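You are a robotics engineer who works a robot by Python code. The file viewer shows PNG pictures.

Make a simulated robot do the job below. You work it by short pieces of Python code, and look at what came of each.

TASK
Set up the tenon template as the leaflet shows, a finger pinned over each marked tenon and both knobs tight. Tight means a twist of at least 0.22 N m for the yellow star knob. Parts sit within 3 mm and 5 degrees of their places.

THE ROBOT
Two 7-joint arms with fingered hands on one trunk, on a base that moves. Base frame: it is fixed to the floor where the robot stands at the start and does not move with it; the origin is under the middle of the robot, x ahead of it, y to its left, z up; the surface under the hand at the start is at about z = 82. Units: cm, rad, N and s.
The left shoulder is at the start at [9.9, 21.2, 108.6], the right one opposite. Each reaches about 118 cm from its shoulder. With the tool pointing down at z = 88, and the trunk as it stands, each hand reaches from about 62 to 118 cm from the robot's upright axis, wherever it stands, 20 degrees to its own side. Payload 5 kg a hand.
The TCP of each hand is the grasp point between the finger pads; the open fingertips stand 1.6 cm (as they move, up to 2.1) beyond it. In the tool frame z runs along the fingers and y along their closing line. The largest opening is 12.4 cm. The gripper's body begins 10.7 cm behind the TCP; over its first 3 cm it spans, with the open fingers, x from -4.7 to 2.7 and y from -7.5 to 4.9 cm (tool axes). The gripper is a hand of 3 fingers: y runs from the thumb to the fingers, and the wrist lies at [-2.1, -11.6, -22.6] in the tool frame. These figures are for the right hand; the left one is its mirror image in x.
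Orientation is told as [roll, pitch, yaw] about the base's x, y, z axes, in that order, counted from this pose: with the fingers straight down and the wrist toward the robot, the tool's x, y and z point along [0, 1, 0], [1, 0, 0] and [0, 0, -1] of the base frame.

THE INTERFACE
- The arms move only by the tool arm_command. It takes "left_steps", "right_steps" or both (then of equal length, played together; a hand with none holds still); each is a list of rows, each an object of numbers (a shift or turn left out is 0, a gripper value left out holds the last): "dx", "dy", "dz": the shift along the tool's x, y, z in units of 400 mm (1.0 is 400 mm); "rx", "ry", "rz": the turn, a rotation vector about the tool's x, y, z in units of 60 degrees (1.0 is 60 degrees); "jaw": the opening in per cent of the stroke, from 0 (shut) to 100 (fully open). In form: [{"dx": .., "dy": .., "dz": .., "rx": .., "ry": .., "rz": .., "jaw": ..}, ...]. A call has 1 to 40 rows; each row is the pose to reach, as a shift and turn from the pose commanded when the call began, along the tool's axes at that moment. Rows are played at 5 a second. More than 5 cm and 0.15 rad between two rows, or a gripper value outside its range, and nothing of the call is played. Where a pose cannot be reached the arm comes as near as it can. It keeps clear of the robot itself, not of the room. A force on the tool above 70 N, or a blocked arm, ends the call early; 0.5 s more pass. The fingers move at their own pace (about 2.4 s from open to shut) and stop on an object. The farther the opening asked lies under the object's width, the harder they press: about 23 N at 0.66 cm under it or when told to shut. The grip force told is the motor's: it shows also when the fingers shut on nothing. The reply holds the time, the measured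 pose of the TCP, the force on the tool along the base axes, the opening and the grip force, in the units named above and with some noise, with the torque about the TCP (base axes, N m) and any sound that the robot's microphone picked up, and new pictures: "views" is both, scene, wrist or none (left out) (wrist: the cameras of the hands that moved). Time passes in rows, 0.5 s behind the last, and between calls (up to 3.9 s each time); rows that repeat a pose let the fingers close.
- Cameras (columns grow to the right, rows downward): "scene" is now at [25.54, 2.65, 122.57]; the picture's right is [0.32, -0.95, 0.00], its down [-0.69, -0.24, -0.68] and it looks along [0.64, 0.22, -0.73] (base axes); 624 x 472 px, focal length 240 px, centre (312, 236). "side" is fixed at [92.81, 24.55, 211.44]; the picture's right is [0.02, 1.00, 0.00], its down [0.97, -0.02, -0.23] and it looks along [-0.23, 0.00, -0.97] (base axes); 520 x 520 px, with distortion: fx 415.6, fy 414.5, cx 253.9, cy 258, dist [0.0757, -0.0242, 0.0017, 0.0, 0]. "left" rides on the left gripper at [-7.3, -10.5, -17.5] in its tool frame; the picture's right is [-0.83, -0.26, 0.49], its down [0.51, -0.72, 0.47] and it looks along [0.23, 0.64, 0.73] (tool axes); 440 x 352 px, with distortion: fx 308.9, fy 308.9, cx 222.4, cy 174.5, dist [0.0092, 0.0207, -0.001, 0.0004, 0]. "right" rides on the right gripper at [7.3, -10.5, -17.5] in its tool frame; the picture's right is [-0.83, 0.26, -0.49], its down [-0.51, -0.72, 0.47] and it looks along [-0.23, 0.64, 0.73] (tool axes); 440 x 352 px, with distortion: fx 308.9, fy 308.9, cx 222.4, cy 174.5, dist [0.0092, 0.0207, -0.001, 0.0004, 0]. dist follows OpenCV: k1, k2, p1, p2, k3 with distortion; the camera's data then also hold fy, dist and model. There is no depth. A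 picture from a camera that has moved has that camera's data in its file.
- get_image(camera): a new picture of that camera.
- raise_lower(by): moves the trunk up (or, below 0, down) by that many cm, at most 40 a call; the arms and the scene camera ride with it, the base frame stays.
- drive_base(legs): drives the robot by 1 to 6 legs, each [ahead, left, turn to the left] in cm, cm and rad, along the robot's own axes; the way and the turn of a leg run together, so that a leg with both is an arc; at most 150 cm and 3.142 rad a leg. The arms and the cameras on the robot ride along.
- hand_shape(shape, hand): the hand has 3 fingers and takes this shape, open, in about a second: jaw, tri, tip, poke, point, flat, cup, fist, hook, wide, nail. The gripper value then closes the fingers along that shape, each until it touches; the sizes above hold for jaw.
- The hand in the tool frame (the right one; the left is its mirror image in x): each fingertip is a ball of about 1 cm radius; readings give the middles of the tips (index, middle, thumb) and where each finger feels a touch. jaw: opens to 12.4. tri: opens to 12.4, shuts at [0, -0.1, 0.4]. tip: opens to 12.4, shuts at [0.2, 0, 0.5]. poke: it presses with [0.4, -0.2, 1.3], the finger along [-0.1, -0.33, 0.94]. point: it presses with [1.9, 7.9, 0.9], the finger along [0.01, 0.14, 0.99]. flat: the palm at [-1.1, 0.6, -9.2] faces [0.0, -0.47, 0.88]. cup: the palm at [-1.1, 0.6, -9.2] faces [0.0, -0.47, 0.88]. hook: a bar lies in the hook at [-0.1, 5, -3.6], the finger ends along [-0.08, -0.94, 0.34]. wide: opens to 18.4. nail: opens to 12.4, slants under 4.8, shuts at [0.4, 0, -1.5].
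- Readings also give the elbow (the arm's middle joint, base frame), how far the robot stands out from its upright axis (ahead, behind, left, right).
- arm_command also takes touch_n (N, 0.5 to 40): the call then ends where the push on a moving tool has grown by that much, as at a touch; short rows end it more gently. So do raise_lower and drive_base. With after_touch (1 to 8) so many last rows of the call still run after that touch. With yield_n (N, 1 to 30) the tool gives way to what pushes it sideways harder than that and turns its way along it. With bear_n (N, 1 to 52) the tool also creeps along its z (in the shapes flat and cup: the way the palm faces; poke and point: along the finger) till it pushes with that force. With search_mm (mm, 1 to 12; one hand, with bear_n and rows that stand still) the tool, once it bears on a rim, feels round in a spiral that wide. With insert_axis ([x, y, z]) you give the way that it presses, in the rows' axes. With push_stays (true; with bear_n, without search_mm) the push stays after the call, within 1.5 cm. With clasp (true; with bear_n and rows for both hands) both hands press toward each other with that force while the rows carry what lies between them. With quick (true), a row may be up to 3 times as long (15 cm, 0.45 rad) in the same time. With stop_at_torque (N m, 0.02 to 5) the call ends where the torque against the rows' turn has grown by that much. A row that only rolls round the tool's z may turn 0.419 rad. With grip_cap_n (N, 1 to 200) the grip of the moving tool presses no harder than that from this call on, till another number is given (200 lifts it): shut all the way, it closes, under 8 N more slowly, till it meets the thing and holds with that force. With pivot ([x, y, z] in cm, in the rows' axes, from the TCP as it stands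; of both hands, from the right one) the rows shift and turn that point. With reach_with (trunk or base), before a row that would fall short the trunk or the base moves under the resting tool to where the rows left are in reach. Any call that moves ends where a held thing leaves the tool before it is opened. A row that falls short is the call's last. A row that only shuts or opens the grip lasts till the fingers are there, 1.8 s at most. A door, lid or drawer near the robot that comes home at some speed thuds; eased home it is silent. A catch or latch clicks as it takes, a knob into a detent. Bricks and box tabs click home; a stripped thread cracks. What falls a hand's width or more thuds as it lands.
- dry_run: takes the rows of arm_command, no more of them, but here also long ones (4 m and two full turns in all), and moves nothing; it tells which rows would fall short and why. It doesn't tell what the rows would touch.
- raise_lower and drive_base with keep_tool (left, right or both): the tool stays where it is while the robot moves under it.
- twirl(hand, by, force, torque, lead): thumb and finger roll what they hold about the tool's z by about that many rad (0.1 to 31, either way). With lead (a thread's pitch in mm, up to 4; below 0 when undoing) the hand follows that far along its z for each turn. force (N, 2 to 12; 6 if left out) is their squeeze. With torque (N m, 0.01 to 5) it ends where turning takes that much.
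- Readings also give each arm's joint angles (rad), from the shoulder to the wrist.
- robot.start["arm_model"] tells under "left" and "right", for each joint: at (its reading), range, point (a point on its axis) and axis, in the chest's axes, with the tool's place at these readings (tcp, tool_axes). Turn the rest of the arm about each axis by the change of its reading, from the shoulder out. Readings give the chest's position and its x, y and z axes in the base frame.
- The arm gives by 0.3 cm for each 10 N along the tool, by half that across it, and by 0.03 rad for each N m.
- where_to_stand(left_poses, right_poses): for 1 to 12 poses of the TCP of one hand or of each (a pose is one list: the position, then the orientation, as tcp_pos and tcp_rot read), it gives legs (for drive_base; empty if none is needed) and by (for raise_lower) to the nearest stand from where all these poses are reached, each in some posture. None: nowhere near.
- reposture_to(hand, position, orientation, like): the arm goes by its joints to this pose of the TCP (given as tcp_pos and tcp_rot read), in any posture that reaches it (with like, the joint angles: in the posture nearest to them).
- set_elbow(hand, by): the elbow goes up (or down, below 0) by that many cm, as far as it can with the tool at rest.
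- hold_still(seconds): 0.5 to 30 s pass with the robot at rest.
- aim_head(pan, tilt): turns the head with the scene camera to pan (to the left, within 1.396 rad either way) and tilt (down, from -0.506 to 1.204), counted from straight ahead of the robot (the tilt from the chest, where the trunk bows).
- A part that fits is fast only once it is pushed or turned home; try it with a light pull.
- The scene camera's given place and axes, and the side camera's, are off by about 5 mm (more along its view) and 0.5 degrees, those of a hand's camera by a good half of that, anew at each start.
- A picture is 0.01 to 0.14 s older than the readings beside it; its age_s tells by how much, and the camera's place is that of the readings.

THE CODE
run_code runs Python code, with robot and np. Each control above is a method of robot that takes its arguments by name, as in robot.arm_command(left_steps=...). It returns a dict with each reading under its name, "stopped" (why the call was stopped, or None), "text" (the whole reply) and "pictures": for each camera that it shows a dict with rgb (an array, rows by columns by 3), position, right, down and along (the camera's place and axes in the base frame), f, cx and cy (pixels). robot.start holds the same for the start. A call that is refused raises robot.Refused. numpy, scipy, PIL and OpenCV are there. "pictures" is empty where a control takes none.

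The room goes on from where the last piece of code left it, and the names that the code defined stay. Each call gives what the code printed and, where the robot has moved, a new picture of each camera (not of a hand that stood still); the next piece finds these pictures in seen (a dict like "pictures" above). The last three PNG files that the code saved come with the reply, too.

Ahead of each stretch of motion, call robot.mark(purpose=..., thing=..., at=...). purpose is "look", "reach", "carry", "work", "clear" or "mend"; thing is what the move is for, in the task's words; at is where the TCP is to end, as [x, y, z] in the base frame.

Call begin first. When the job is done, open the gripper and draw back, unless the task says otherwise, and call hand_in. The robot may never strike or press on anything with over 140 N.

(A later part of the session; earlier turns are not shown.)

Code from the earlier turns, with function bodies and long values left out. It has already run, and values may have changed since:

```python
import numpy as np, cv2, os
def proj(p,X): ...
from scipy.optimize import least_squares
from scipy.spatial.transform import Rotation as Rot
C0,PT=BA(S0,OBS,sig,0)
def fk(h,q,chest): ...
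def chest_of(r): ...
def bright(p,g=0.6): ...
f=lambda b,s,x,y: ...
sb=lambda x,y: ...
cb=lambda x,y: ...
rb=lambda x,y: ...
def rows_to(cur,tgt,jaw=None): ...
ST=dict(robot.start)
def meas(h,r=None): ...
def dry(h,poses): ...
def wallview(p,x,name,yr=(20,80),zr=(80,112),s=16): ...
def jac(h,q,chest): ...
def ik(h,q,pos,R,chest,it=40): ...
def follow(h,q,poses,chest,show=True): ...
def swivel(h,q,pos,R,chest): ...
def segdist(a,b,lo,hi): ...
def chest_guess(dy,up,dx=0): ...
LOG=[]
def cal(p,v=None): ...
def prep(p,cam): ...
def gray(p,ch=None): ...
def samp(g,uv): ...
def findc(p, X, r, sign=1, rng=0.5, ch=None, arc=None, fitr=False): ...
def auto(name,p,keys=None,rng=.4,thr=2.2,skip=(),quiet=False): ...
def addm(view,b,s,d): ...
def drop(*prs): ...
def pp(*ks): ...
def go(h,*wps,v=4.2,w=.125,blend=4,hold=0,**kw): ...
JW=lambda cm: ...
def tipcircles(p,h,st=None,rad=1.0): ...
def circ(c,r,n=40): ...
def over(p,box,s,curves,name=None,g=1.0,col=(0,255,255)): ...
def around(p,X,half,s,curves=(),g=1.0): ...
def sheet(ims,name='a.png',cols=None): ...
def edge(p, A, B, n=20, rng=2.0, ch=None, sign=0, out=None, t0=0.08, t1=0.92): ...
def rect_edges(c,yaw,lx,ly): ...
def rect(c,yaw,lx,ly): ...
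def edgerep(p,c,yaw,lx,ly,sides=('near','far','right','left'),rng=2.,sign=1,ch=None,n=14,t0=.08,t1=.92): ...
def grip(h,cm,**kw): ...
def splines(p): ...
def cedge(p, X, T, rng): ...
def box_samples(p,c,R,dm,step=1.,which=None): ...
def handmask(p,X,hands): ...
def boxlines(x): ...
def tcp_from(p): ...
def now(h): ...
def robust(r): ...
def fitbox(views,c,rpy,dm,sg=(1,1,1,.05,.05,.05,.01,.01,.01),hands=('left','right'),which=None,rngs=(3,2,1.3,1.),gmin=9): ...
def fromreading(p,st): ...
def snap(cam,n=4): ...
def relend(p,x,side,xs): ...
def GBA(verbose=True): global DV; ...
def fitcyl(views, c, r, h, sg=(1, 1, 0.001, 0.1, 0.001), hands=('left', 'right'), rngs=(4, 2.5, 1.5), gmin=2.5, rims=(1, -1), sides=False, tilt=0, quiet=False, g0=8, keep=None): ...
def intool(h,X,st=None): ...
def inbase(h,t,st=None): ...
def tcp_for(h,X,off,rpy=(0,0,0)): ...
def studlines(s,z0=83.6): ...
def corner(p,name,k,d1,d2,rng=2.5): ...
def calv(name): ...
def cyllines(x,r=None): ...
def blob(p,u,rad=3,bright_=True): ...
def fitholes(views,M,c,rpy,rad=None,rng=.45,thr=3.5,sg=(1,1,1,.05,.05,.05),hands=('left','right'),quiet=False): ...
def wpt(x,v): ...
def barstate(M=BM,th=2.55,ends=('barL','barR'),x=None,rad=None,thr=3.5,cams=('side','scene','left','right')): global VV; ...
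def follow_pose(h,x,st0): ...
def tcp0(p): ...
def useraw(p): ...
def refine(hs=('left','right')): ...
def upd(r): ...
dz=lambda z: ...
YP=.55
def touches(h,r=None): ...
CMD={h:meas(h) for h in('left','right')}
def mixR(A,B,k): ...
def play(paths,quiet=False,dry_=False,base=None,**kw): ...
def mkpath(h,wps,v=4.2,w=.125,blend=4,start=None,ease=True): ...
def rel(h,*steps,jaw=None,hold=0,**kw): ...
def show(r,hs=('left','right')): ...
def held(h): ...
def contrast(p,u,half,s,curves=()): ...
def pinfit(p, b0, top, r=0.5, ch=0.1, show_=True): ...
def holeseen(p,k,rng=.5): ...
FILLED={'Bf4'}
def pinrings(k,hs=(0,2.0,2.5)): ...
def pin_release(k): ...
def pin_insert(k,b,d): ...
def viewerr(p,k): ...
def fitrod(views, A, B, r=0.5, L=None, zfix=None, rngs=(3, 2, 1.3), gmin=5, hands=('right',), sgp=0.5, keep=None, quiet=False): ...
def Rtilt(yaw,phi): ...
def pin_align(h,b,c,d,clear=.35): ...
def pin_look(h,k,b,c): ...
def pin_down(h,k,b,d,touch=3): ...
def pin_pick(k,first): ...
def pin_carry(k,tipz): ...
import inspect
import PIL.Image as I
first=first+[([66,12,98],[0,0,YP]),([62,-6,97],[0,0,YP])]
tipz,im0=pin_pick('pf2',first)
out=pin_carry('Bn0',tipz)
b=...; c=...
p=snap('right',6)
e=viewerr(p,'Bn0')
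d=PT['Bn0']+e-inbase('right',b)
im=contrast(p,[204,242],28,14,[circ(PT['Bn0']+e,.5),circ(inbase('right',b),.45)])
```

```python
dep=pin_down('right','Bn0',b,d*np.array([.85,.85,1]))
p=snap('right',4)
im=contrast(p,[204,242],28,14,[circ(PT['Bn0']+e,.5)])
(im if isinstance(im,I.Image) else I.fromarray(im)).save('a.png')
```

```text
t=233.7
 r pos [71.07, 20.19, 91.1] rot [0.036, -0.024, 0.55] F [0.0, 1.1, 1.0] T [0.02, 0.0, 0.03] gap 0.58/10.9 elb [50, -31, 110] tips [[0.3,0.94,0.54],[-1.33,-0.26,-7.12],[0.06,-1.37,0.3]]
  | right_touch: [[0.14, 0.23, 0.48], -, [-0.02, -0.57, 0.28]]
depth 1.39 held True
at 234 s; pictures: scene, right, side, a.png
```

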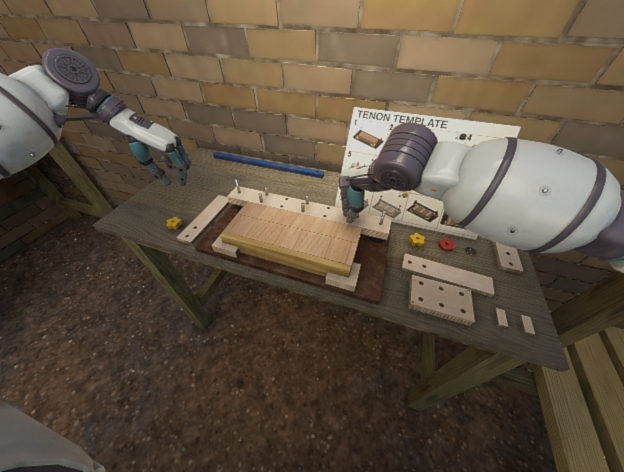

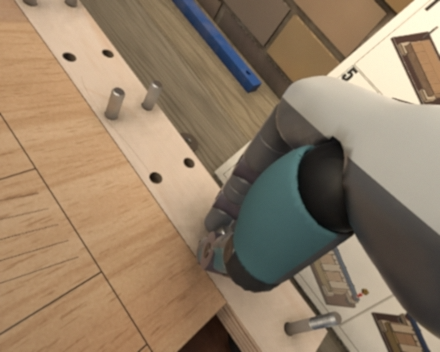

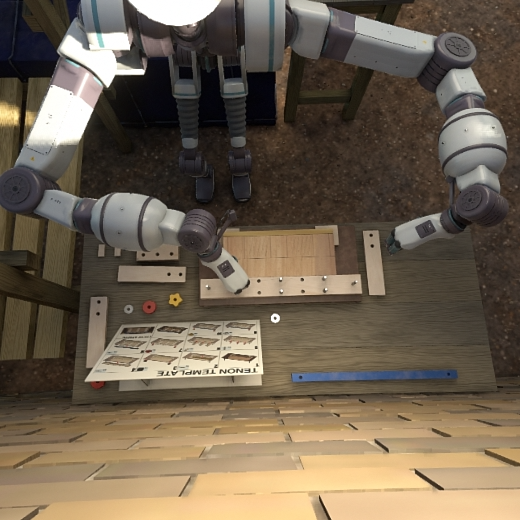

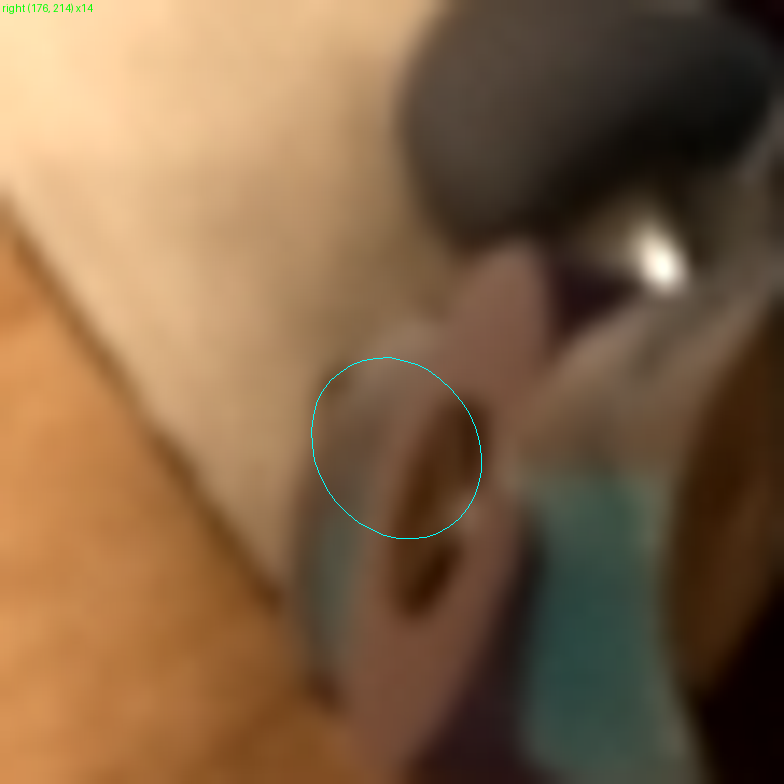

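```python
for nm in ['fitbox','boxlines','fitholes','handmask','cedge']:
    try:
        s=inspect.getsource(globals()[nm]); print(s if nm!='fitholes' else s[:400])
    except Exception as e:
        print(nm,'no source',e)
ps=snap('side',6); pc=snap('scene',6)
sheet([around(ps,[66,-7,83],(50,40),7),around(pc,[64,-7,83],(50,40),7),around(ps,[83,-22,83],(50,40),7),around(ps,[65,63,83],(50,40),7)],'a.png',2)
```

```text
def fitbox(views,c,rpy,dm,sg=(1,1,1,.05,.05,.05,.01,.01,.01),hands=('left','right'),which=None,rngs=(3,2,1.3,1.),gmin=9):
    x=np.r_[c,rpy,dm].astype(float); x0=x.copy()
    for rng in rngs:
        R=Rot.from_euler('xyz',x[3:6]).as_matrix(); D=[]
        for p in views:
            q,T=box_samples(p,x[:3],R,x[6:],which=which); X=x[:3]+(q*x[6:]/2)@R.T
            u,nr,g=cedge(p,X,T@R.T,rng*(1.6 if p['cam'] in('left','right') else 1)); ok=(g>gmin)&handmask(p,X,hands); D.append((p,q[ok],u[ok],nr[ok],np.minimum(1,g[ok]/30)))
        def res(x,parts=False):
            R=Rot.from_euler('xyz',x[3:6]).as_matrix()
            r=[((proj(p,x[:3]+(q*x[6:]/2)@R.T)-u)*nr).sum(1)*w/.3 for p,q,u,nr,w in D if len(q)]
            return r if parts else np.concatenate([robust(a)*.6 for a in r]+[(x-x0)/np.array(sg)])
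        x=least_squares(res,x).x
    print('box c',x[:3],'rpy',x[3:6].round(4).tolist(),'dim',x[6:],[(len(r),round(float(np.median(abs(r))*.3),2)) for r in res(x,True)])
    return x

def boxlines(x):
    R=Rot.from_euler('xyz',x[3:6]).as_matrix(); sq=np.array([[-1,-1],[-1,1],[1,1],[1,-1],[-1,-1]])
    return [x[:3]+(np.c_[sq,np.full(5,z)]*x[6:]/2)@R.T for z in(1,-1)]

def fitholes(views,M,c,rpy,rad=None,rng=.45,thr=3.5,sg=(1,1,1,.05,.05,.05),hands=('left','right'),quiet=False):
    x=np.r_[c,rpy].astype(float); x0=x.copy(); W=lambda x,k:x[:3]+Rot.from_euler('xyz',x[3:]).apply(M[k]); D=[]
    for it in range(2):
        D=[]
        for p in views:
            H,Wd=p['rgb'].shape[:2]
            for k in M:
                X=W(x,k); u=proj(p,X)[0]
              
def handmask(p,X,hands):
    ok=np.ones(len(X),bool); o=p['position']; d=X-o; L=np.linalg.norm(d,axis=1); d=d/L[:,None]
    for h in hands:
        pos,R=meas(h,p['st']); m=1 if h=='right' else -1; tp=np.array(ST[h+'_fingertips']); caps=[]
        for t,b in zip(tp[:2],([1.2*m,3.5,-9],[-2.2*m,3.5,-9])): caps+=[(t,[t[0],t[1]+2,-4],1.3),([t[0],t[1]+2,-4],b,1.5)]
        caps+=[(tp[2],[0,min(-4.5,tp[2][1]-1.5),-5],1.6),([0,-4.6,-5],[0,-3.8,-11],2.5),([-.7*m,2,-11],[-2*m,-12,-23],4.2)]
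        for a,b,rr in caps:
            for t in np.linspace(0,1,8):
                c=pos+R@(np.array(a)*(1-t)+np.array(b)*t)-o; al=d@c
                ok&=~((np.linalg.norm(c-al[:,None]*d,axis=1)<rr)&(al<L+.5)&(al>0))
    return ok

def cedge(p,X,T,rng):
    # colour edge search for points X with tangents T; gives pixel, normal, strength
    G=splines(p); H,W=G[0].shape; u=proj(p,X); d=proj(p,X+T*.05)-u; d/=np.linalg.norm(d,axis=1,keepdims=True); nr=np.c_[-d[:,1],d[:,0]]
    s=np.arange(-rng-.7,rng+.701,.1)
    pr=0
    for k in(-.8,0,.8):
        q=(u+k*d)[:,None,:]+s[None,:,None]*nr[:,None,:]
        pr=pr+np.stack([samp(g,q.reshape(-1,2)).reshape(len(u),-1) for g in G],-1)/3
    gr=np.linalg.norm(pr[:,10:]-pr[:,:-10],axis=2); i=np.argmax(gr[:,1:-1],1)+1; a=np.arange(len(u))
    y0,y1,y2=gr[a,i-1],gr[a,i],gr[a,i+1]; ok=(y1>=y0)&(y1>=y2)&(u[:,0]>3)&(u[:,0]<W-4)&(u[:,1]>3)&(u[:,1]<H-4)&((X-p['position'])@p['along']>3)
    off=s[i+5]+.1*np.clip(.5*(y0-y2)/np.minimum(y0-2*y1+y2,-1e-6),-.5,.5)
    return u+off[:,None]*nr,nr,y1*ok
at 234 s; pictures: a.png
```

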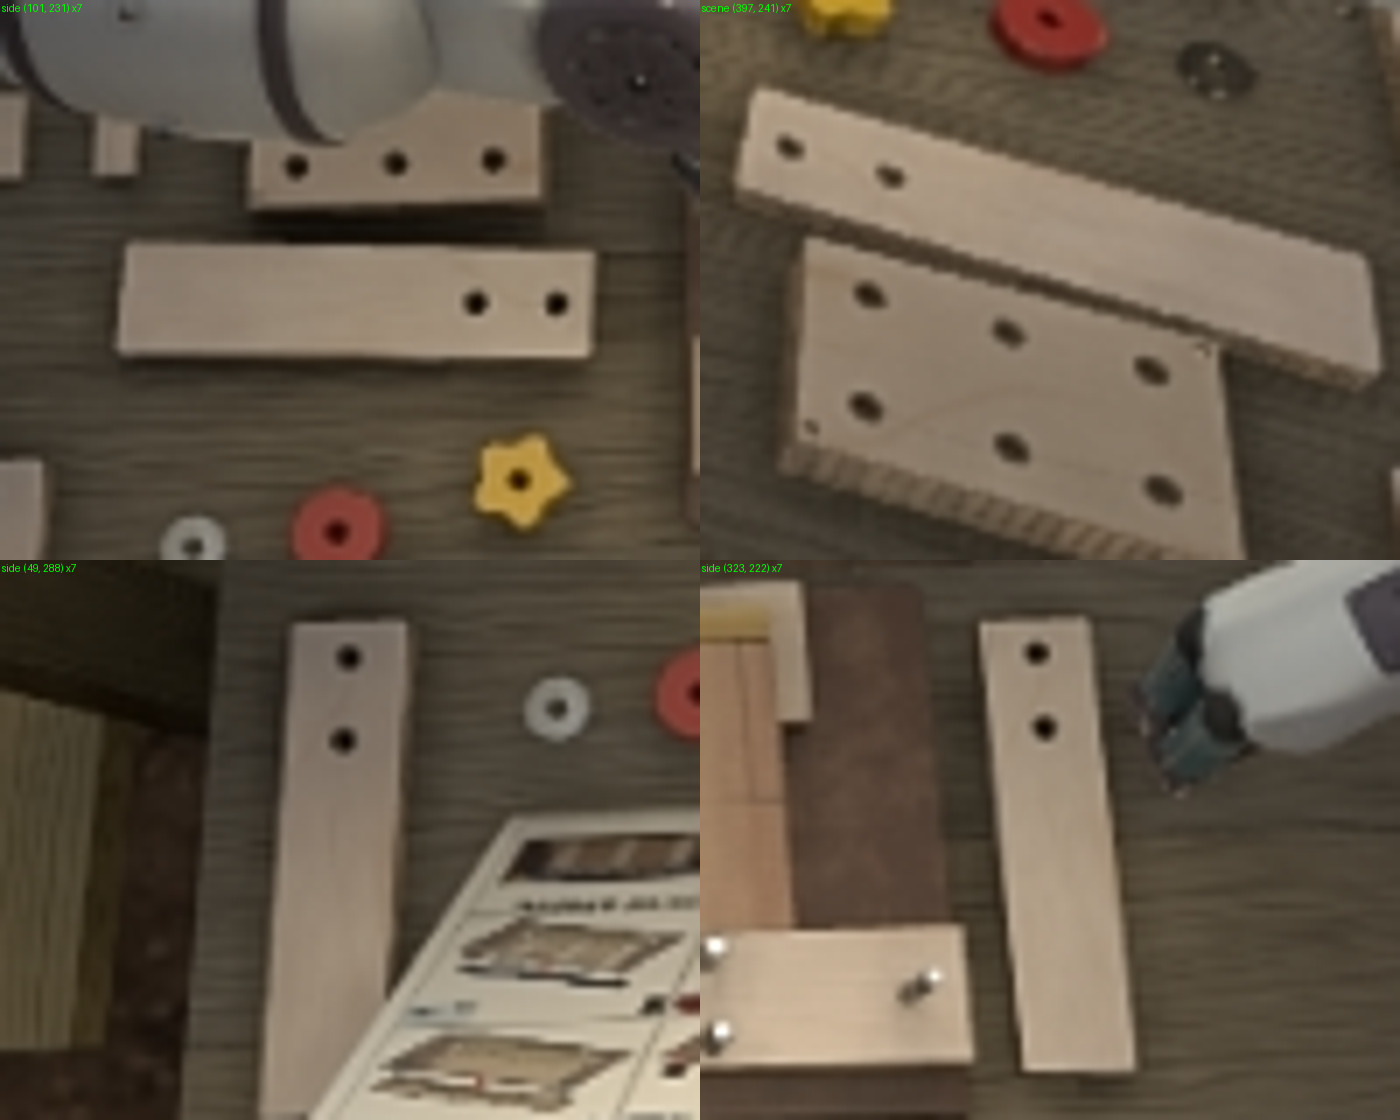

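```python
FD=np.array([20.8,5.0,1.2]); FH={'h1':np.array([0,0,0.]),'h2':np.array([-3.6,0,0.])}; FC=np.array([1.6-10.4,0,-.6])
def fbox(x): return np.r_[wpt(x,FC),x[3:6],FD]
def fcurves(x):
    R=Rot.from_euler('xyz',x[3:6]).as_matrix()
    return boxlines(fbox(x))[:1]+[x[:3]+(circ(FH[k],.5))@R.T for k in FH]
def fitfinger(views,x,sg=(1,1,1,.05,.05,.05),hands=('left','right'),rngs=(3,2,1.3,1.),gmin=7,we=.45,quiet=False,holes=True,keep=None,thr=4):
    x=np.array(x,float); x0=x.copy()
    for it,rng in enumerate(rngs):
        R=Rot.from_euler('xyz',x[3:6]).as_matrix(); D=[]; Hs=[]; c=wpt(x,FC)
        for p in views:
            q,T=box_samples(p,c,R,FD); X=c+(q*FD/2)@R.T
            u,nr,g=cedge(p,X,T@R.T,rng*(1.6 if p['cam'] in('left','right') else .7)); ok=(g>gmin)&handmask(p,X,hands)
            if keep: ok&=keep(p,X,q)
            D.append((p,q[ok],u[ok],nr[ok],np.minimum(1,g[ok]/30)))
            H,Wd=p['rgb'].shape[:2]
            for k in (FH if holes else ()):
                X=wpt(x,FH[k]); u=proj(p,X)[0]
                if not(9<u[0]<Wd-9 and 9<u[1]<H-9) or (X-p['position'])@p['along']<5 or not handmask(p,X[None],hands)[0]: continue
                cc,uv,s,_=findc(p,X,.48,rng=.45 if it==0 else .2)
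                if s>thr and np.linalg.norm(cc-X)<.65: Hs.append((p,k,uv,{'side':.12,'scene':.25}.get(p['cam'],.4)))
        def res(x,parts=False):
            r=[((proj(p,wpt(x,FC+q*FD/2))-u)*nr).sum(1)*w/.3 for p,q,u,nr,w in D if len(q)]
            hh=[(proj(p,wpt(x,FH[k]))[0]-uv)/s for p,k,uv,s in Hs]
            return (r,hh) if parts else np.concatenate([robust(a)*we for a in r]+[robust(a/2)*2 for a in hh]+[(x-x0)/np.array(sg)])
        o=least_squares(res,x); x=o.x
    r,hh=res(x,True)
    if not quiet: print('finger',x[:3],x[3:].round(4).tolist(),[(len(a),round(float(np.median(abs(a))*.3),2)) for a in r],[(h_[0]['cam'],h_[1],(a*h_[3]).round(1).tolist()) for a,h_ in zip(hh,Hs)])
    return x
flat=(1,1,.03,.001,.001,.05)
xA=fitfinger([ps,pc],[67.2,2.1,83.05,0,0,np.pi/2-.04],sg=flat)
xB=fitfinger([ps,pc],[75.1,-22.65,83.05,0,0,np.pi],sg=flat,keep=lambda p,X,q:X[:,0]<86)
xC=fitfinger([ps,pc],[55.9,63.1,83.05,0,0,np.pi],sg=flat)
bk=fitbox([ps,pc],[58.4,-5,83],[0,0,0],[8.5,13,2.4],sg=(1,1,.1,.001,.001,.05,1,1,.1))
sheet([around(ps,[66,-7,83],(50,40),7,fcurves(xA)+boxlines(bk)),around(pc,[64,-7,83],(50,40),7,fcurves(xA)+boxlines(bk)),around(ps,[83,-22,83],(50,40),7,fcurves(xB)),around(ps,[65,63,83],(50,40),7,fcurves(xC))],'a.png',2)
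print(boxlines(bk)[0].round(2)); print(boxlines(fbox(xA))[0].round(2))
```

```text
finger [67.09  2.15 83.04] [-0.0, 0.0001, 1.523] [(82, 0.26), (76, 0.16)] [('side', 'h1', [-0.1, -0.0]), ('side', 'h2', [-0.0, -0.1]), ('scene', 'h1', [-0.0, -0.1]), ('scene', 'h2', [0.0, -0.1])]
finger [ 75.   -22.61  83.06] [0.0, 0.0, 3.1423] [(32, 0.1), (44, 0.2)] [('side', 'h1', [-0.0, 0.0]), ('side', 'h2', [-0.0, -0.0]), ('scene', 'h1', [-0.1, -0.1]), ('scene', 'h2', [-0.0, 0.1])]
finger [55.89 63.21 83.06] [-0.0001, 0.0001, 3.1486] [(66, 0.11), (78, 0.21)] [('side', 'h1', [-0.0, -0.0]), ('side', 'h2', [0.0, 0.1]), ('scene', 'h1', [0.1, -0.0]), ('scene', 'h2', [-0.0, -0.0])]
box c [58.4  -4.99 82.92] rpy [-0.0001, -0.0, 0.0007] dim [ 8.07 13.    2.26] [(32, 0.18), (66, 0.13)]
[[ 54.37 -11.49  84.05]
 [ 54.36   1.51  84.05]
 [ 62.43   1.52  84.05]
 [ 62.44 -11.49  84.05]
 [ 54.37 -11.49  84.05]]
[[ 68.67 -17.14  83.04]
 [ 63.68 -16.9   83.04]
 [ 64.67   3.87  83.04]
 [ 69.67   3.63  83.04]
 [ 68.67 -17.14  83.04]]
at 234 s; pictures: a.png
```

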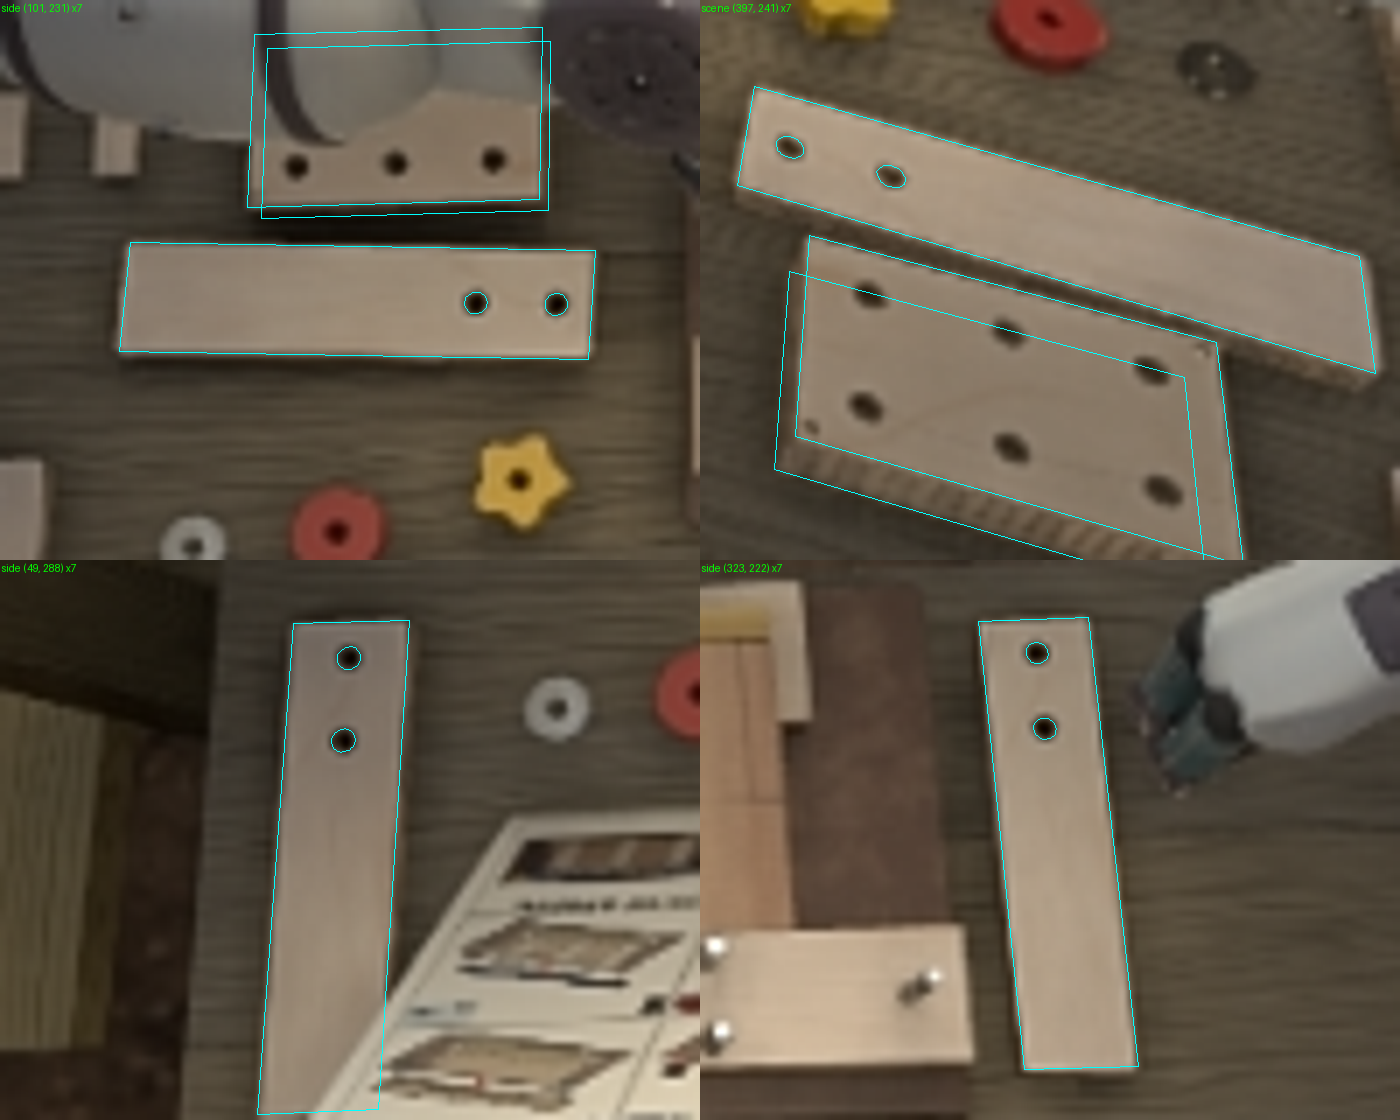

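```python
import re
seenl=set()
for r in LOG:
    for h in('left','right'):
        if h+'_fingertips' in r and h+'_gripper_gap' in r or h+'_fingertips' in r:
            tp=np.array(r[h+'_fingertips']); key=(h,tuple(tp.round(1).ravel()))
            if key in seenl: continue
            seenl.add(key)
            if tp[1][2]>-1 and 3<tp[0][1]-tp[2][1]<11.5: print(r.get('time'),h,tp.tolist(),[None if t is None else t.tolist() for t in touches(h,r)],np.round(r[h+'_tcp_pos'],2))
print([k for k in LOG[-1].keys()])
```

```text
None left [[-0.77, 2.92, 0.51], [1.62, 3.08, 0.49], [0.0, -3.06, 0.23]] [None, None, None] [80.99 55.18 92.17]
None left [[-0.73, 2.75, 0.56], [1.55, 2.79, 0.5], [0.05, -2.84, 0.44]] [None, None, None] [81.12 55.23 86.27]
None left [[-0.84, 1.33, 0.5], [1.57, 1.31, 0.5], [0.07, -1.68, 0.32]] [[-0.79, 0.66, 0.5], [1.47, 0.59, 0.51], [0.06, -0.95, 0.29]] [55.77 32.83 94.37]
None left [[-0.84, 1.33, 0.5], [1.62, 1.3, 0.49], [-0.15, -1.83, 0.3]] [[-0.73, 0.57, 0.51], [1.49, 0.53, 0.59], [-0.09, -1.07, 0.31]] [55.87 33.15 90.69]
None left [[-0.78, 1.23, 0.48], [1.62, 1.3, 0.49], [-0.15, -1.83, 0.3]] [[-0.94, 0.61, 0.55], [1.46, 0.52, 0.45], [-0.05, -0.99, 0.42]] [56.12 32.93 90.44]
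None left [[-0.93, 1.75, 0.49], [1.59, 1.72, 0.56], [-0.1, -2.05, 0.45]] [[-1.41, 1.75, 1.63], None, None] [56.09 32.85 90.27]
None left [[-0.97, 4.47, 0.57], [1.35, 4.35, 0.59], [-0.01, -4.65, 0.37]] [None, None, None] [73.02 69.79 89.59]
None right [[0.85, 4.46, 0.47], [-1.5, 4.57, 0.52], [-0.02, -4.56, 0.44]] [None, None, None] [ 67.87 -23.9   89.4 ]
None right [[0.85, 4.46, 0.47], [-1.52, 4.37, 0.48], [-0.02, -4.56, 0.44]] [None, [-1.49, 5.41, 0.95], None] [ 68.07 -23.58  83.96]
None left [[-0.89, 2.75, 0.43], [1.62, 2.91, 0.5], [-0.01, -3.24, 0.37]] [[-0.59, 2.02, 0.49], [1.28, 2.2, 0.55], [0.18, -2.5, 0.48]] [72.68 69.77 84.  ]
None right [[0.82, 2.69, 0.51], [-1.49, 2.86, 0.45], [0.03, -3.38, 0.24]] [[0.48, 2.02, 0.46], [-1.4, 2.07, 0.47], [-0.15, -2.51, 0.45]] [ 67.98 -23.61  84.09]
None left [[-0.87, 2.68, 0.51], [1.52, 2.98, 0.47], [-0.01, -3.3, 0.33]] [[-0.68, 2.05, 0.52], [1.33, 2.04, 0.54], [0.25, -2.45, 0.41]] [72.33 53.98 99.76]
None right [[0.91, 2.6, 0.57], [-1.71, 2.87, 0.38], [0.02, -3.25, 0.26]] [[0.57, 2.05, 0.53], [-1.5, 2.14, 0.36], [-0.06, -2.51, 0.31]] [72.86 11.93 99.73]
None left [[-0.87, 2.68, 0.51], [1.52, 2.98, 0.47], [0.0, -3.24, 0.25]] [[-0.63, 2.03, 0.49], [1.29, 2.23, 0.45], [0.21, -2.51, 0.33]] [72.5  53.83 94.01]
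None right [[0.83, 2.6, 0.48], [-1.5, 2.75, 0.48], [0.04, -3.27, 0.4]] [[0.45, 1.94, 0.5], [-1.38, 2.08, 0.39], [-0.06, -2.48, 0.37]] [72.72 11.92 96.18]
None left [[-0.91, 2.61, 0.43], [1.5, 2.79, 0.37], [-0.09, -3.28, 0.31]] [[-0.66, 1.98, 0.48], [1.31, 2.1, 0.35], [0.12, -2.52, 0.29]] [72.68 54.14 85.72]
None left [[-0.75, 2.73, 0.57], [1.6, 2.89, 0.51], [-0.04, -3.31, 0.39]] [[-0.61, 2.07, 0.5], [1.28, 2.08, 0.47], [0.23, -2.46, 0.43]] [72.65 54.09 85.77]
None right [[0.83, 2.6, 0.48], [-1.52, 2.78, 0.48], [-0.04, -3.37, 0.22]] [[0.46, 1.88, 0.52], [-1.42, 2.06, 0.38], [-0.04, -2.52, 0.27]] [72.84 11.91 85.65]
None left [[-0.83, 4.01, 0.51], [1.67, 3.9, 0.45], [-0.07, -4.17, 0.4]] [None, None, None] [72.68 53.95 85.71]
None right [[0.96, 4.05, 0.5], [-1.47, 3.91, 0.53], [0.02, -4.12, 0.39]] [None, None, None] [72.69 11.9  85.69]
None left [[-0.92, 4.84, 0.5], [1.58, 4.91, 0.47], [0.0, -5.07, 0.4]] [None, None, None] [88.19 54.24 90.02]
None left [[-0.83, 3.22, 0.53], [1.49, 3.24, 0.48], [-0.09, -3.96, 0.27]] [[-0.8, 2.64, 0.46], [1.57, 2.57, 0.52], [-0.01, -3.23, 0.32]] [88.14 54.06 84.03]
None left [[-0.87, 3.28, 0.45], [1.61, 3.3, 0.5], [-0.05, -4.04, 0.41]] [[-0.88, 2.64, 0.54], [1.45, 2.48, 0.49], [-0.06, -3.32, 0.44]] [72.8  32.72 96.45]
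None left [[-0.87, 3.28, 0.45], [1.61, 3.12, 0.48], [0.0, -3.97, 0.25]] [[-0.93, 2.65, 0.46], [1.47, 2.51, 0.48], [-0.12, -3.47, 0.47]] [72.94 32.78 90.23]
None left [[-0.85, 3.99, 0.48], [1.63, 4.03, 0.44], [0.03, -4.11, 0.31]] [None, None, None] [72.83 32.82 90.47]
None left [[-0.91, 4.31, 0.56], [1.56, 4.43, 0.48], [-0.01, -4.46, 0.37]] [None, None, None] [61.96 69.14 98.88]
None right [[1.15, 1.99, 0.39], [-1.15, 2.11, 0.36], [-0.04, -2.16, 0.3]] [None, None, None] [56.41 -0.76 89.06]
None right [[1.15, 1.99, 0.39], [-1.17, 2.06, 0.47], [-0.04, -2.16, 0.3]] [None, [-0.15, 4.04, -0.65], None] [56.37 -0.58 86.08]
['stopped', 'text', 'clock', 'left_tcp_pos', 'left_tcp_rot', 'left_contact_force', 'left_ft_torque', 'left_finger_gap', 'left_grip_force', 'left_shape', 'left_fingertips', 'left_joint angles', 'left_elbow', 'right_tcp_pos', 'right_tcp_rot', 'right_contact_force', 'right_ft_torque', 'right_finger_gap', 'right_grip_force', 'right_shape', 'right_fingertips', 'right_touch', 'right_joint angles', 'right_elbow', "right joints allow a turn about the tool's z of", 'trunk travel left (down, up)', 'robot x, y, heading', 'stands out', 'chest position', 'chest axes', 'head pan, tilt']
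at 234 s; pictures: none, as the robot has not moved
```

```python
yA=xA[5]-np.pi/2
gA=wpt(xA,[-15.35,0,0]); print(gA,yA)
tA=tcp_for('right',[gA[0],gA[1],83.5],[0,-.15,0],[0,0,yA]); print(tA)
print(dry('right',[list(tA)+[0,0,yA],[tA[0],tA[1],98,0,0,yA],[61,10,98,0,0,-1.0],[59.2,20.1,97,0,0,-np.pi/2],[59.2,20.1,90.3,0,0,-np.pi/2]])['text'].split('\n')[0])
```

```text
[ 66.36 -13.18  83.04] -0.04781338437937288
[ 66.51 -13.18  83.5 ]
every row is in reach
at 234 s; pictures: scene, side
```

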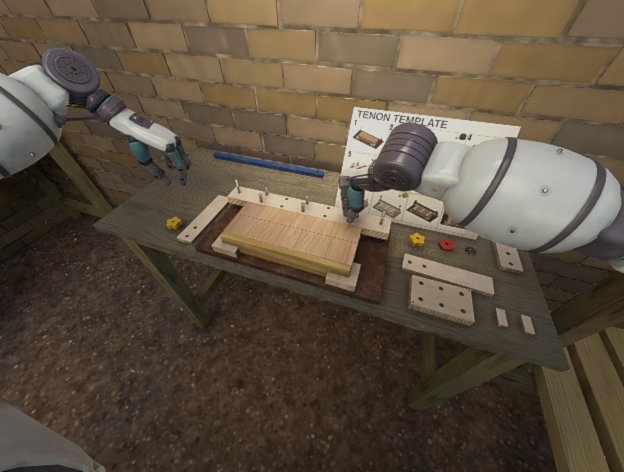

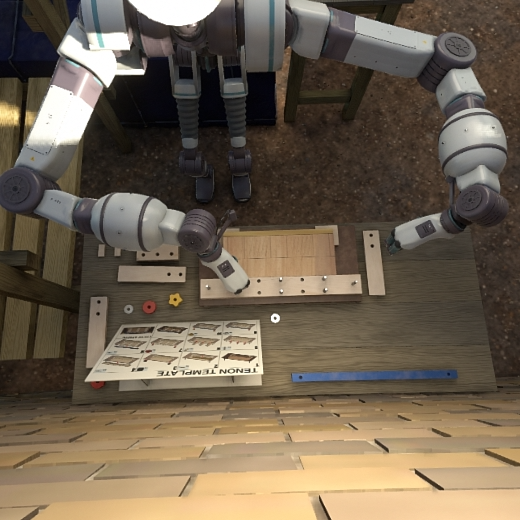

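```python
q=follow('right',ST['right_joint angles'],[[71,20,97,0,0,.55],[66.5,-13.2,92,0,0,yA],list(tA)+[0,0,yA],[tA[0],tA[1],98,0,0,yA],[61,10,98,0,0,-1.0],[59.2,20.1,97,0,0,-np.pi/2],[59.2,20.1,90.3,0,0,-np.pi/2]],chest_of(ST))
print(ST['right_joint angles'],ST['left_joint angles'])
for j in robot.start['arm_model']['right']['joints'] if 'joints' in robot.start['arm_model']['right'] else []: print(j.get('range'))
```

```text
r [71.   20.   97.    0.    0.    0.55] err 0.0 q [ 1.98  0.5  -1.41  1.92 -2.14  1.28 -2.24] elb [ 52. -31. 114.] wr [ 62.  12. 120.]
r [ 66.5  -13.2   92.     0.     0.    -0.05] err 0.0 q [ 1.86  1.12 -1.4   2.23 -2.28  1.34 -1.93] elb [ 32. -52. 114.] wr [ 55. -15. 115.]
r [ 66.51 -13.18  83.5    0.     0.    -0.05] err 0.0 q [ 1.75  1.11 -1.47  2.19 -2.44  1.24 -1.87] elb [ 31. -52. 111.] wr [ 55. -15. 106.]
r [ 66.51 -13.18  98.     0.     0.    -0.05] err 0.0 q [ 1.94  1.12 -1.35  2.23 -2.17  1.41 -1.97] elb [ 32. -52. 116.] wr [ 55. -15. 121.]
r [61. 10. 98.  0.  0. -1.] err 0.0 q [ 2.27  0.38 -1.7   2.06 -1.78  2.01 -0.53] elb [ 53. -25. 126.] wr [ 53.  19. 121.]
r [59.2  20.1  97.    0.    0.   -1.57] err 0.0 q [ 2.31  0.09 -1.77  1.74 -1.37  2.01  0.04] elb [ 55. -12. 128.] wr [ 57.  32. 120.]
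r [59.2  20.1  90.3   0.    0.   -1.57] err 0.0 q [ 2.23  0.08 -1.83  1.73 -1.45  1.95  0.06] elb [ 56. -11. 124.] wr [ 57.  32. 113.]
[1.89, 0.518, -1.447, 1.918, -2.236, 1.187, -2.217] [1.098, 1.377, -0.389, 1.587, 1.984, -1.452, -1.093]
at 234 s; pictures: none, as the robot has not moved
```

```python
pos,R=CMD['right']
FILLED.add('Bn0'); robot.mark(purpose='clear',thing='pin',at=[float(pos[0]),float(pos[1]),96.5])
r=play({'right':[(pos,R,JW(1.9))]},quiet=True)
robot.mark(purpose='reach',thing='finger',at=tA.round(1).tolist())
r=go('right',([pos[0],pos[1],97],[0,0,YP]),([68,4,97.5],[0,0,.25],JW(6.6)),([tA[0],tA[1],90],[0,0,yA]),blend=3)
r=upd(robot.hand_shape(shape='jaw',hand='right')); show(r,('right',))
ps=snap('side',6); pc=snap('scene',6); pr=snap('right',4)
sheet([around(ps,PT[k]+[1.8,0,1.5],(12,12),20,pinrings(k,(0,2.75))+pinrings('Bf'+k[-1],(0,2.75))) for k in('Bn0','Bn2','Bn4')]+[around(pc,PT[k]+[1.8,0,1.5],(15,15),16,pinrings(k,(0,2.75))+pinrings('Bf'+k[-1],(0,2.75))) for k in('Bn0','Bn2','Bn4')],'a.png',3)
over(pr,(0,0,440,352),2.5,fcurves(xA)+boxlines(bk)+tipcircles('right') if False else fcurves(xA)+boxlines(bk),'b.png')
```

```text
t=238.1
 r pos [66.48, -13.08, 89.89] rot [0.001, -0.001, -0.047] F [0.4, -0.3, -0.1] T [0.02, 0.01, 0.02] gap 6.49/0.0 elb [31, -52, 113] tips [[-0.01,4.36,0.56],[-1.17,-0.42,-5.73],[0.07,-4.45,0.32]]
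t=239.0
 r pos [66.5, -13.06, 89.92] rot [-0.0, -0.001, -0.047] F [0.4, 0.6, 0.4] T [0.04, -0.02, 0.0] gap 11.46/0.1 elb [31, -52, 114] tips [[0.73,6.82,0.55],[-1.56,6.55,0.58],[0.06,-7.04,0.29]]
at 239 s; pictures: scene, right, side, a.png, b.png
```

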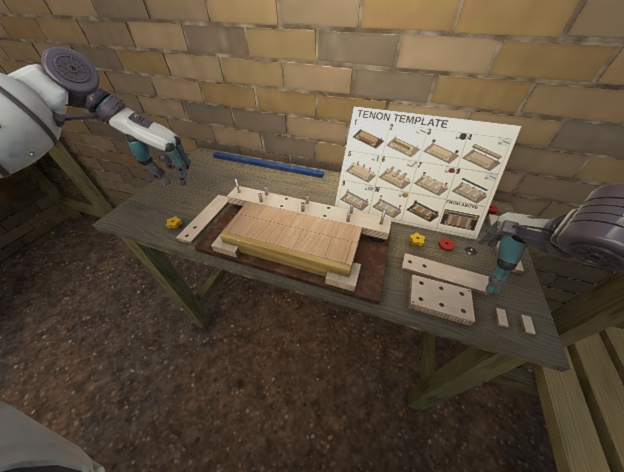

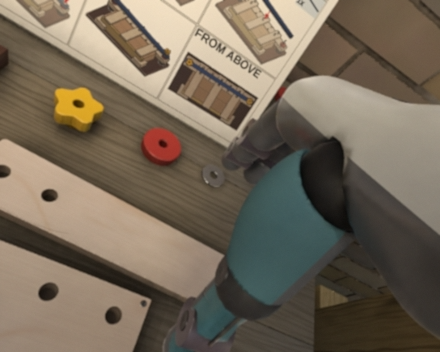

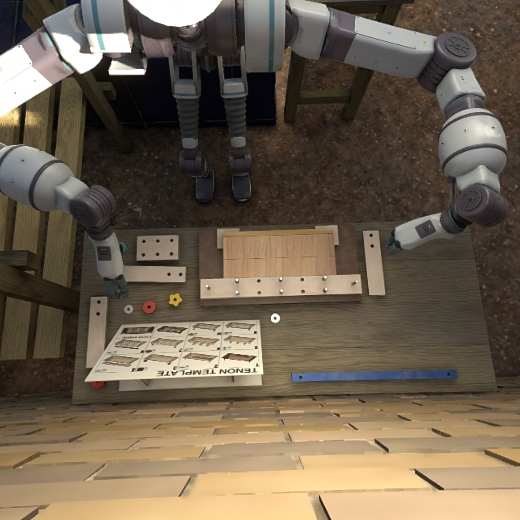

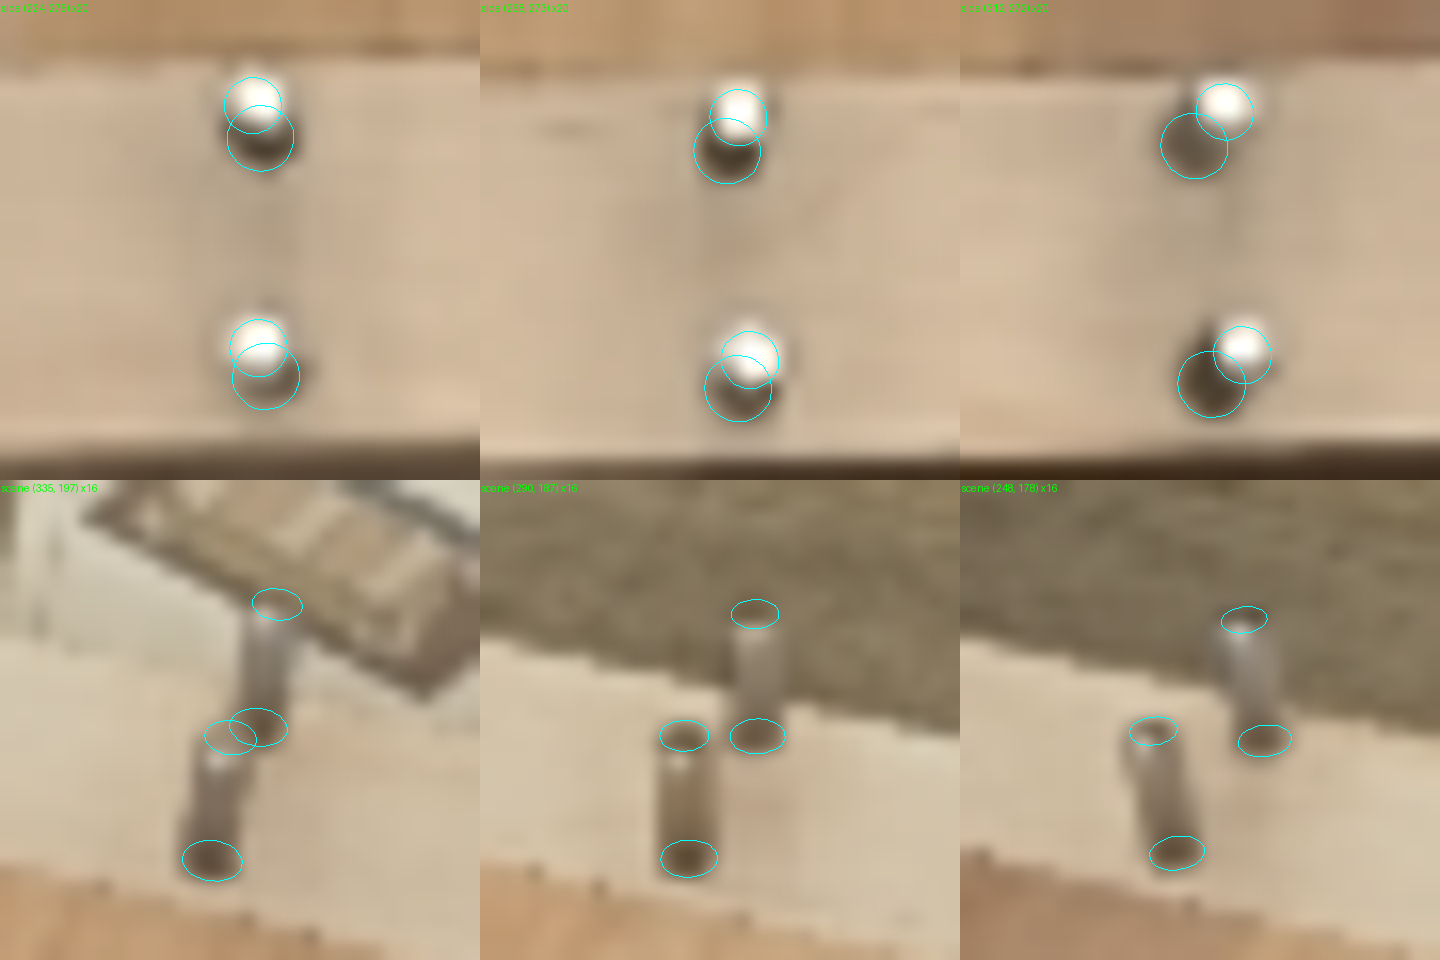

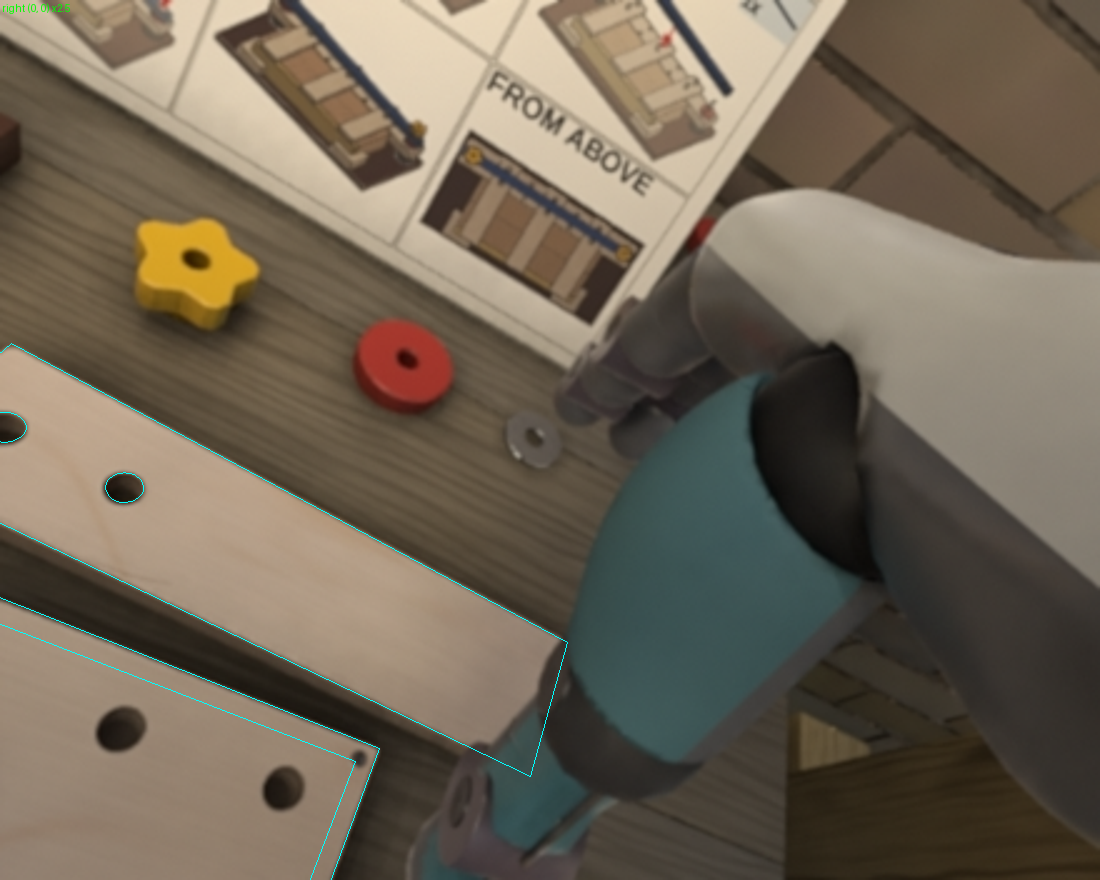

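```python
gA=wpt(xA,[-15.65,0,0]); tA=tcp_for('right',[gA[0],gA[1],83.5],[0,-.15,0],[0,0,yA])
robot.mark(purpose='reach',thing='finger',at=tA.round(1).tolist())
r=go('right',([tA[0],tA[1],86.5],[0,0,yA],JW(6.4)),([tA[0],tA[1],84.3],[0,0,yA]),v=1.3,blend=1,quiet=True); show(r,('right',))
if not r['stopped'] and not any(t is not None for t in touches('right')):
    r=rel('right',*[(0,0,-z) for z in (.3,.55,.75,.95,1.15)],touch_n=3)
pr=snap('right',3)
over(pr,(0,0,440,352),2.5,fcurves(xA)+boxlines(bk),'b.png')
```

```text
t=241.2
 r pos [66.45, -13.5, 84.39] rot [0.0, -0.002, -0.046] F [-0.1, 0.3, -0.4] T [0.01, -0.01, 0.0] gap 6.48/0.1 elb [31, -52, 111] tips [[0.9,4.22,0.5],[-1.51,4.19,0.49],[-0.03,-4.23,0.36]]
t=242.8 STOP: stopped in row 5 (right hand): the force on the tool changed by as muc
 r pos [66.42, -13.43, 83.6] rot [0.0, -0.003, -0.047] F [0.3, -0.8, 0.5] T [-0.01, -0.04, 0.01] gap 6.39/0.0 elb [31, -52, 111] tips [[0.93,4.14,0.58],[-1.51,4.14,0.48],[0.02,-4.31,0.42]]
  | right_touch: [[1.42, 4.38, 1.57], -, -]
at 243 s; pictures: scene, right, side, b.png
```

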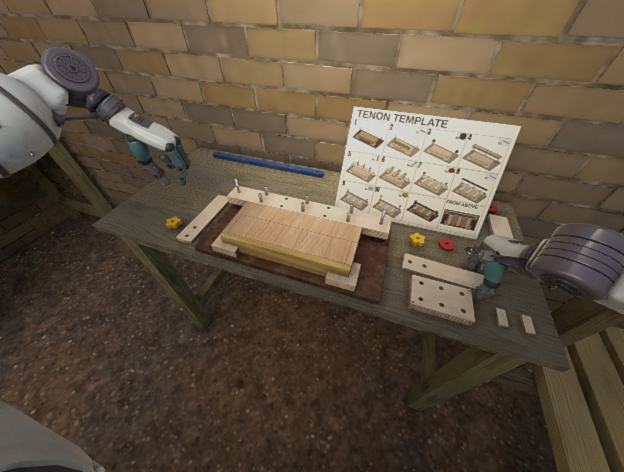

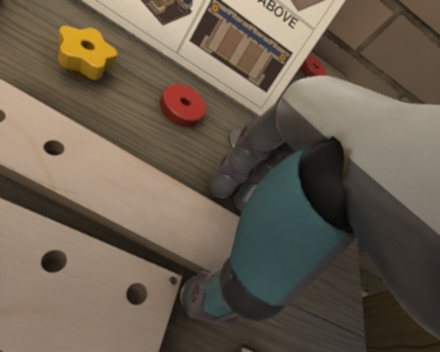

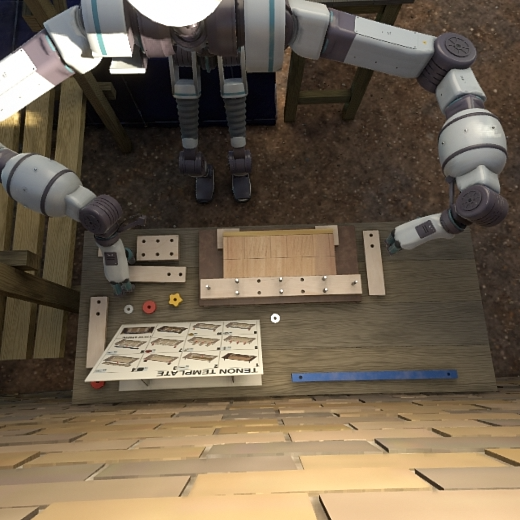

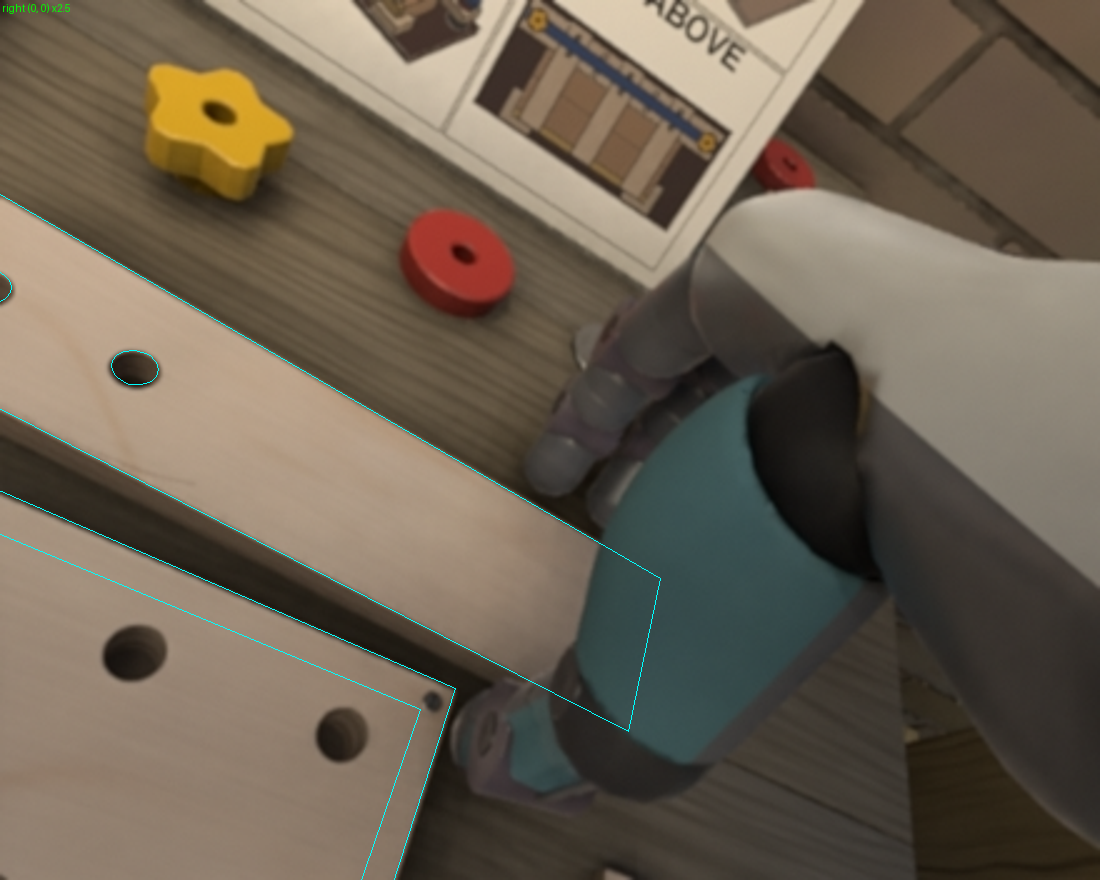

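```python
r=rel('right',(0,0,-.12),jaw=0,hold=4,grip_cap_n=200)
if held('right'):
    robot.mark(purpose='carry',thing='finger',at=[59.0,20.1,90.4])
    r=rel('right',(0,0,.4),(0,0,1.2),(0,0,2.2),(0,0,3.2))
ps=snap('side',4); pc=snap('scene',4); pr=snap('right',4)
x=xA+[0,0,meas('right')[0][2]-83.5,0,0,0]
x=fitfinger([ps,pc,pr],x)
over(pr,(0,0,440,352),2.5,fcurves(x),'b.png'); print(intool('right',x[:3]))
```

```text
t=244.2
 r pos [66.41, -13.54, 83.69] rot [0.001, -0.003, -0.048] F [0.1, -0.3, 1.7] T [0.0, 0.07, -0.05] gap 4.42/22.9 elb [31, -52, 111] tips [[0.89,2.85,0.5],[-1.6,3.02,0.5],[-0.08,-3.5,0.3]]
  | right_mean force: [0.25, -0.22, 3.23] | right_touch: [[0.9, 2.31, 0.69], [-1.6, 2.36, 0.48], [0.11, -2.91, 0.51]]
t=245.6
 r pos [66.5, -13.37, 86.77] rot [-0.001, -0.003, -0.048] F [-0.1, 0.3, -0.8] T [-0.07, 0.0, 0.01] gap 4.2/22.5 elb [31, -52, 112] tips [[0.86,2.92,0.58],[-1.61,2.99,0.41],[-0.08,-3.5,0.3]]
  | right_touch: [[0.82, 2.28, 0.48], [-1.61, 2.29, 0.38], [-0.03, -2.72, 0.35]]
finger [67.17  2.19 85.43] [-0.0188, 0.0463, 1.5197] [(60, 0.26), (65, 0.1), (42, 0.08)] [('side', 'h1', [0.0, -0.2]), ('side', 'h2', [0.0, 0.0]), ('scene', 'h1', [-0.1, -0.0]), ('scene', 'h2', [-0.0, -0.0]), ('right', 'h2', [0.4, 0.2])]
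[15.58 -0.08  1.32]
at 246 s; pictures: scene, right, side, b.png
```

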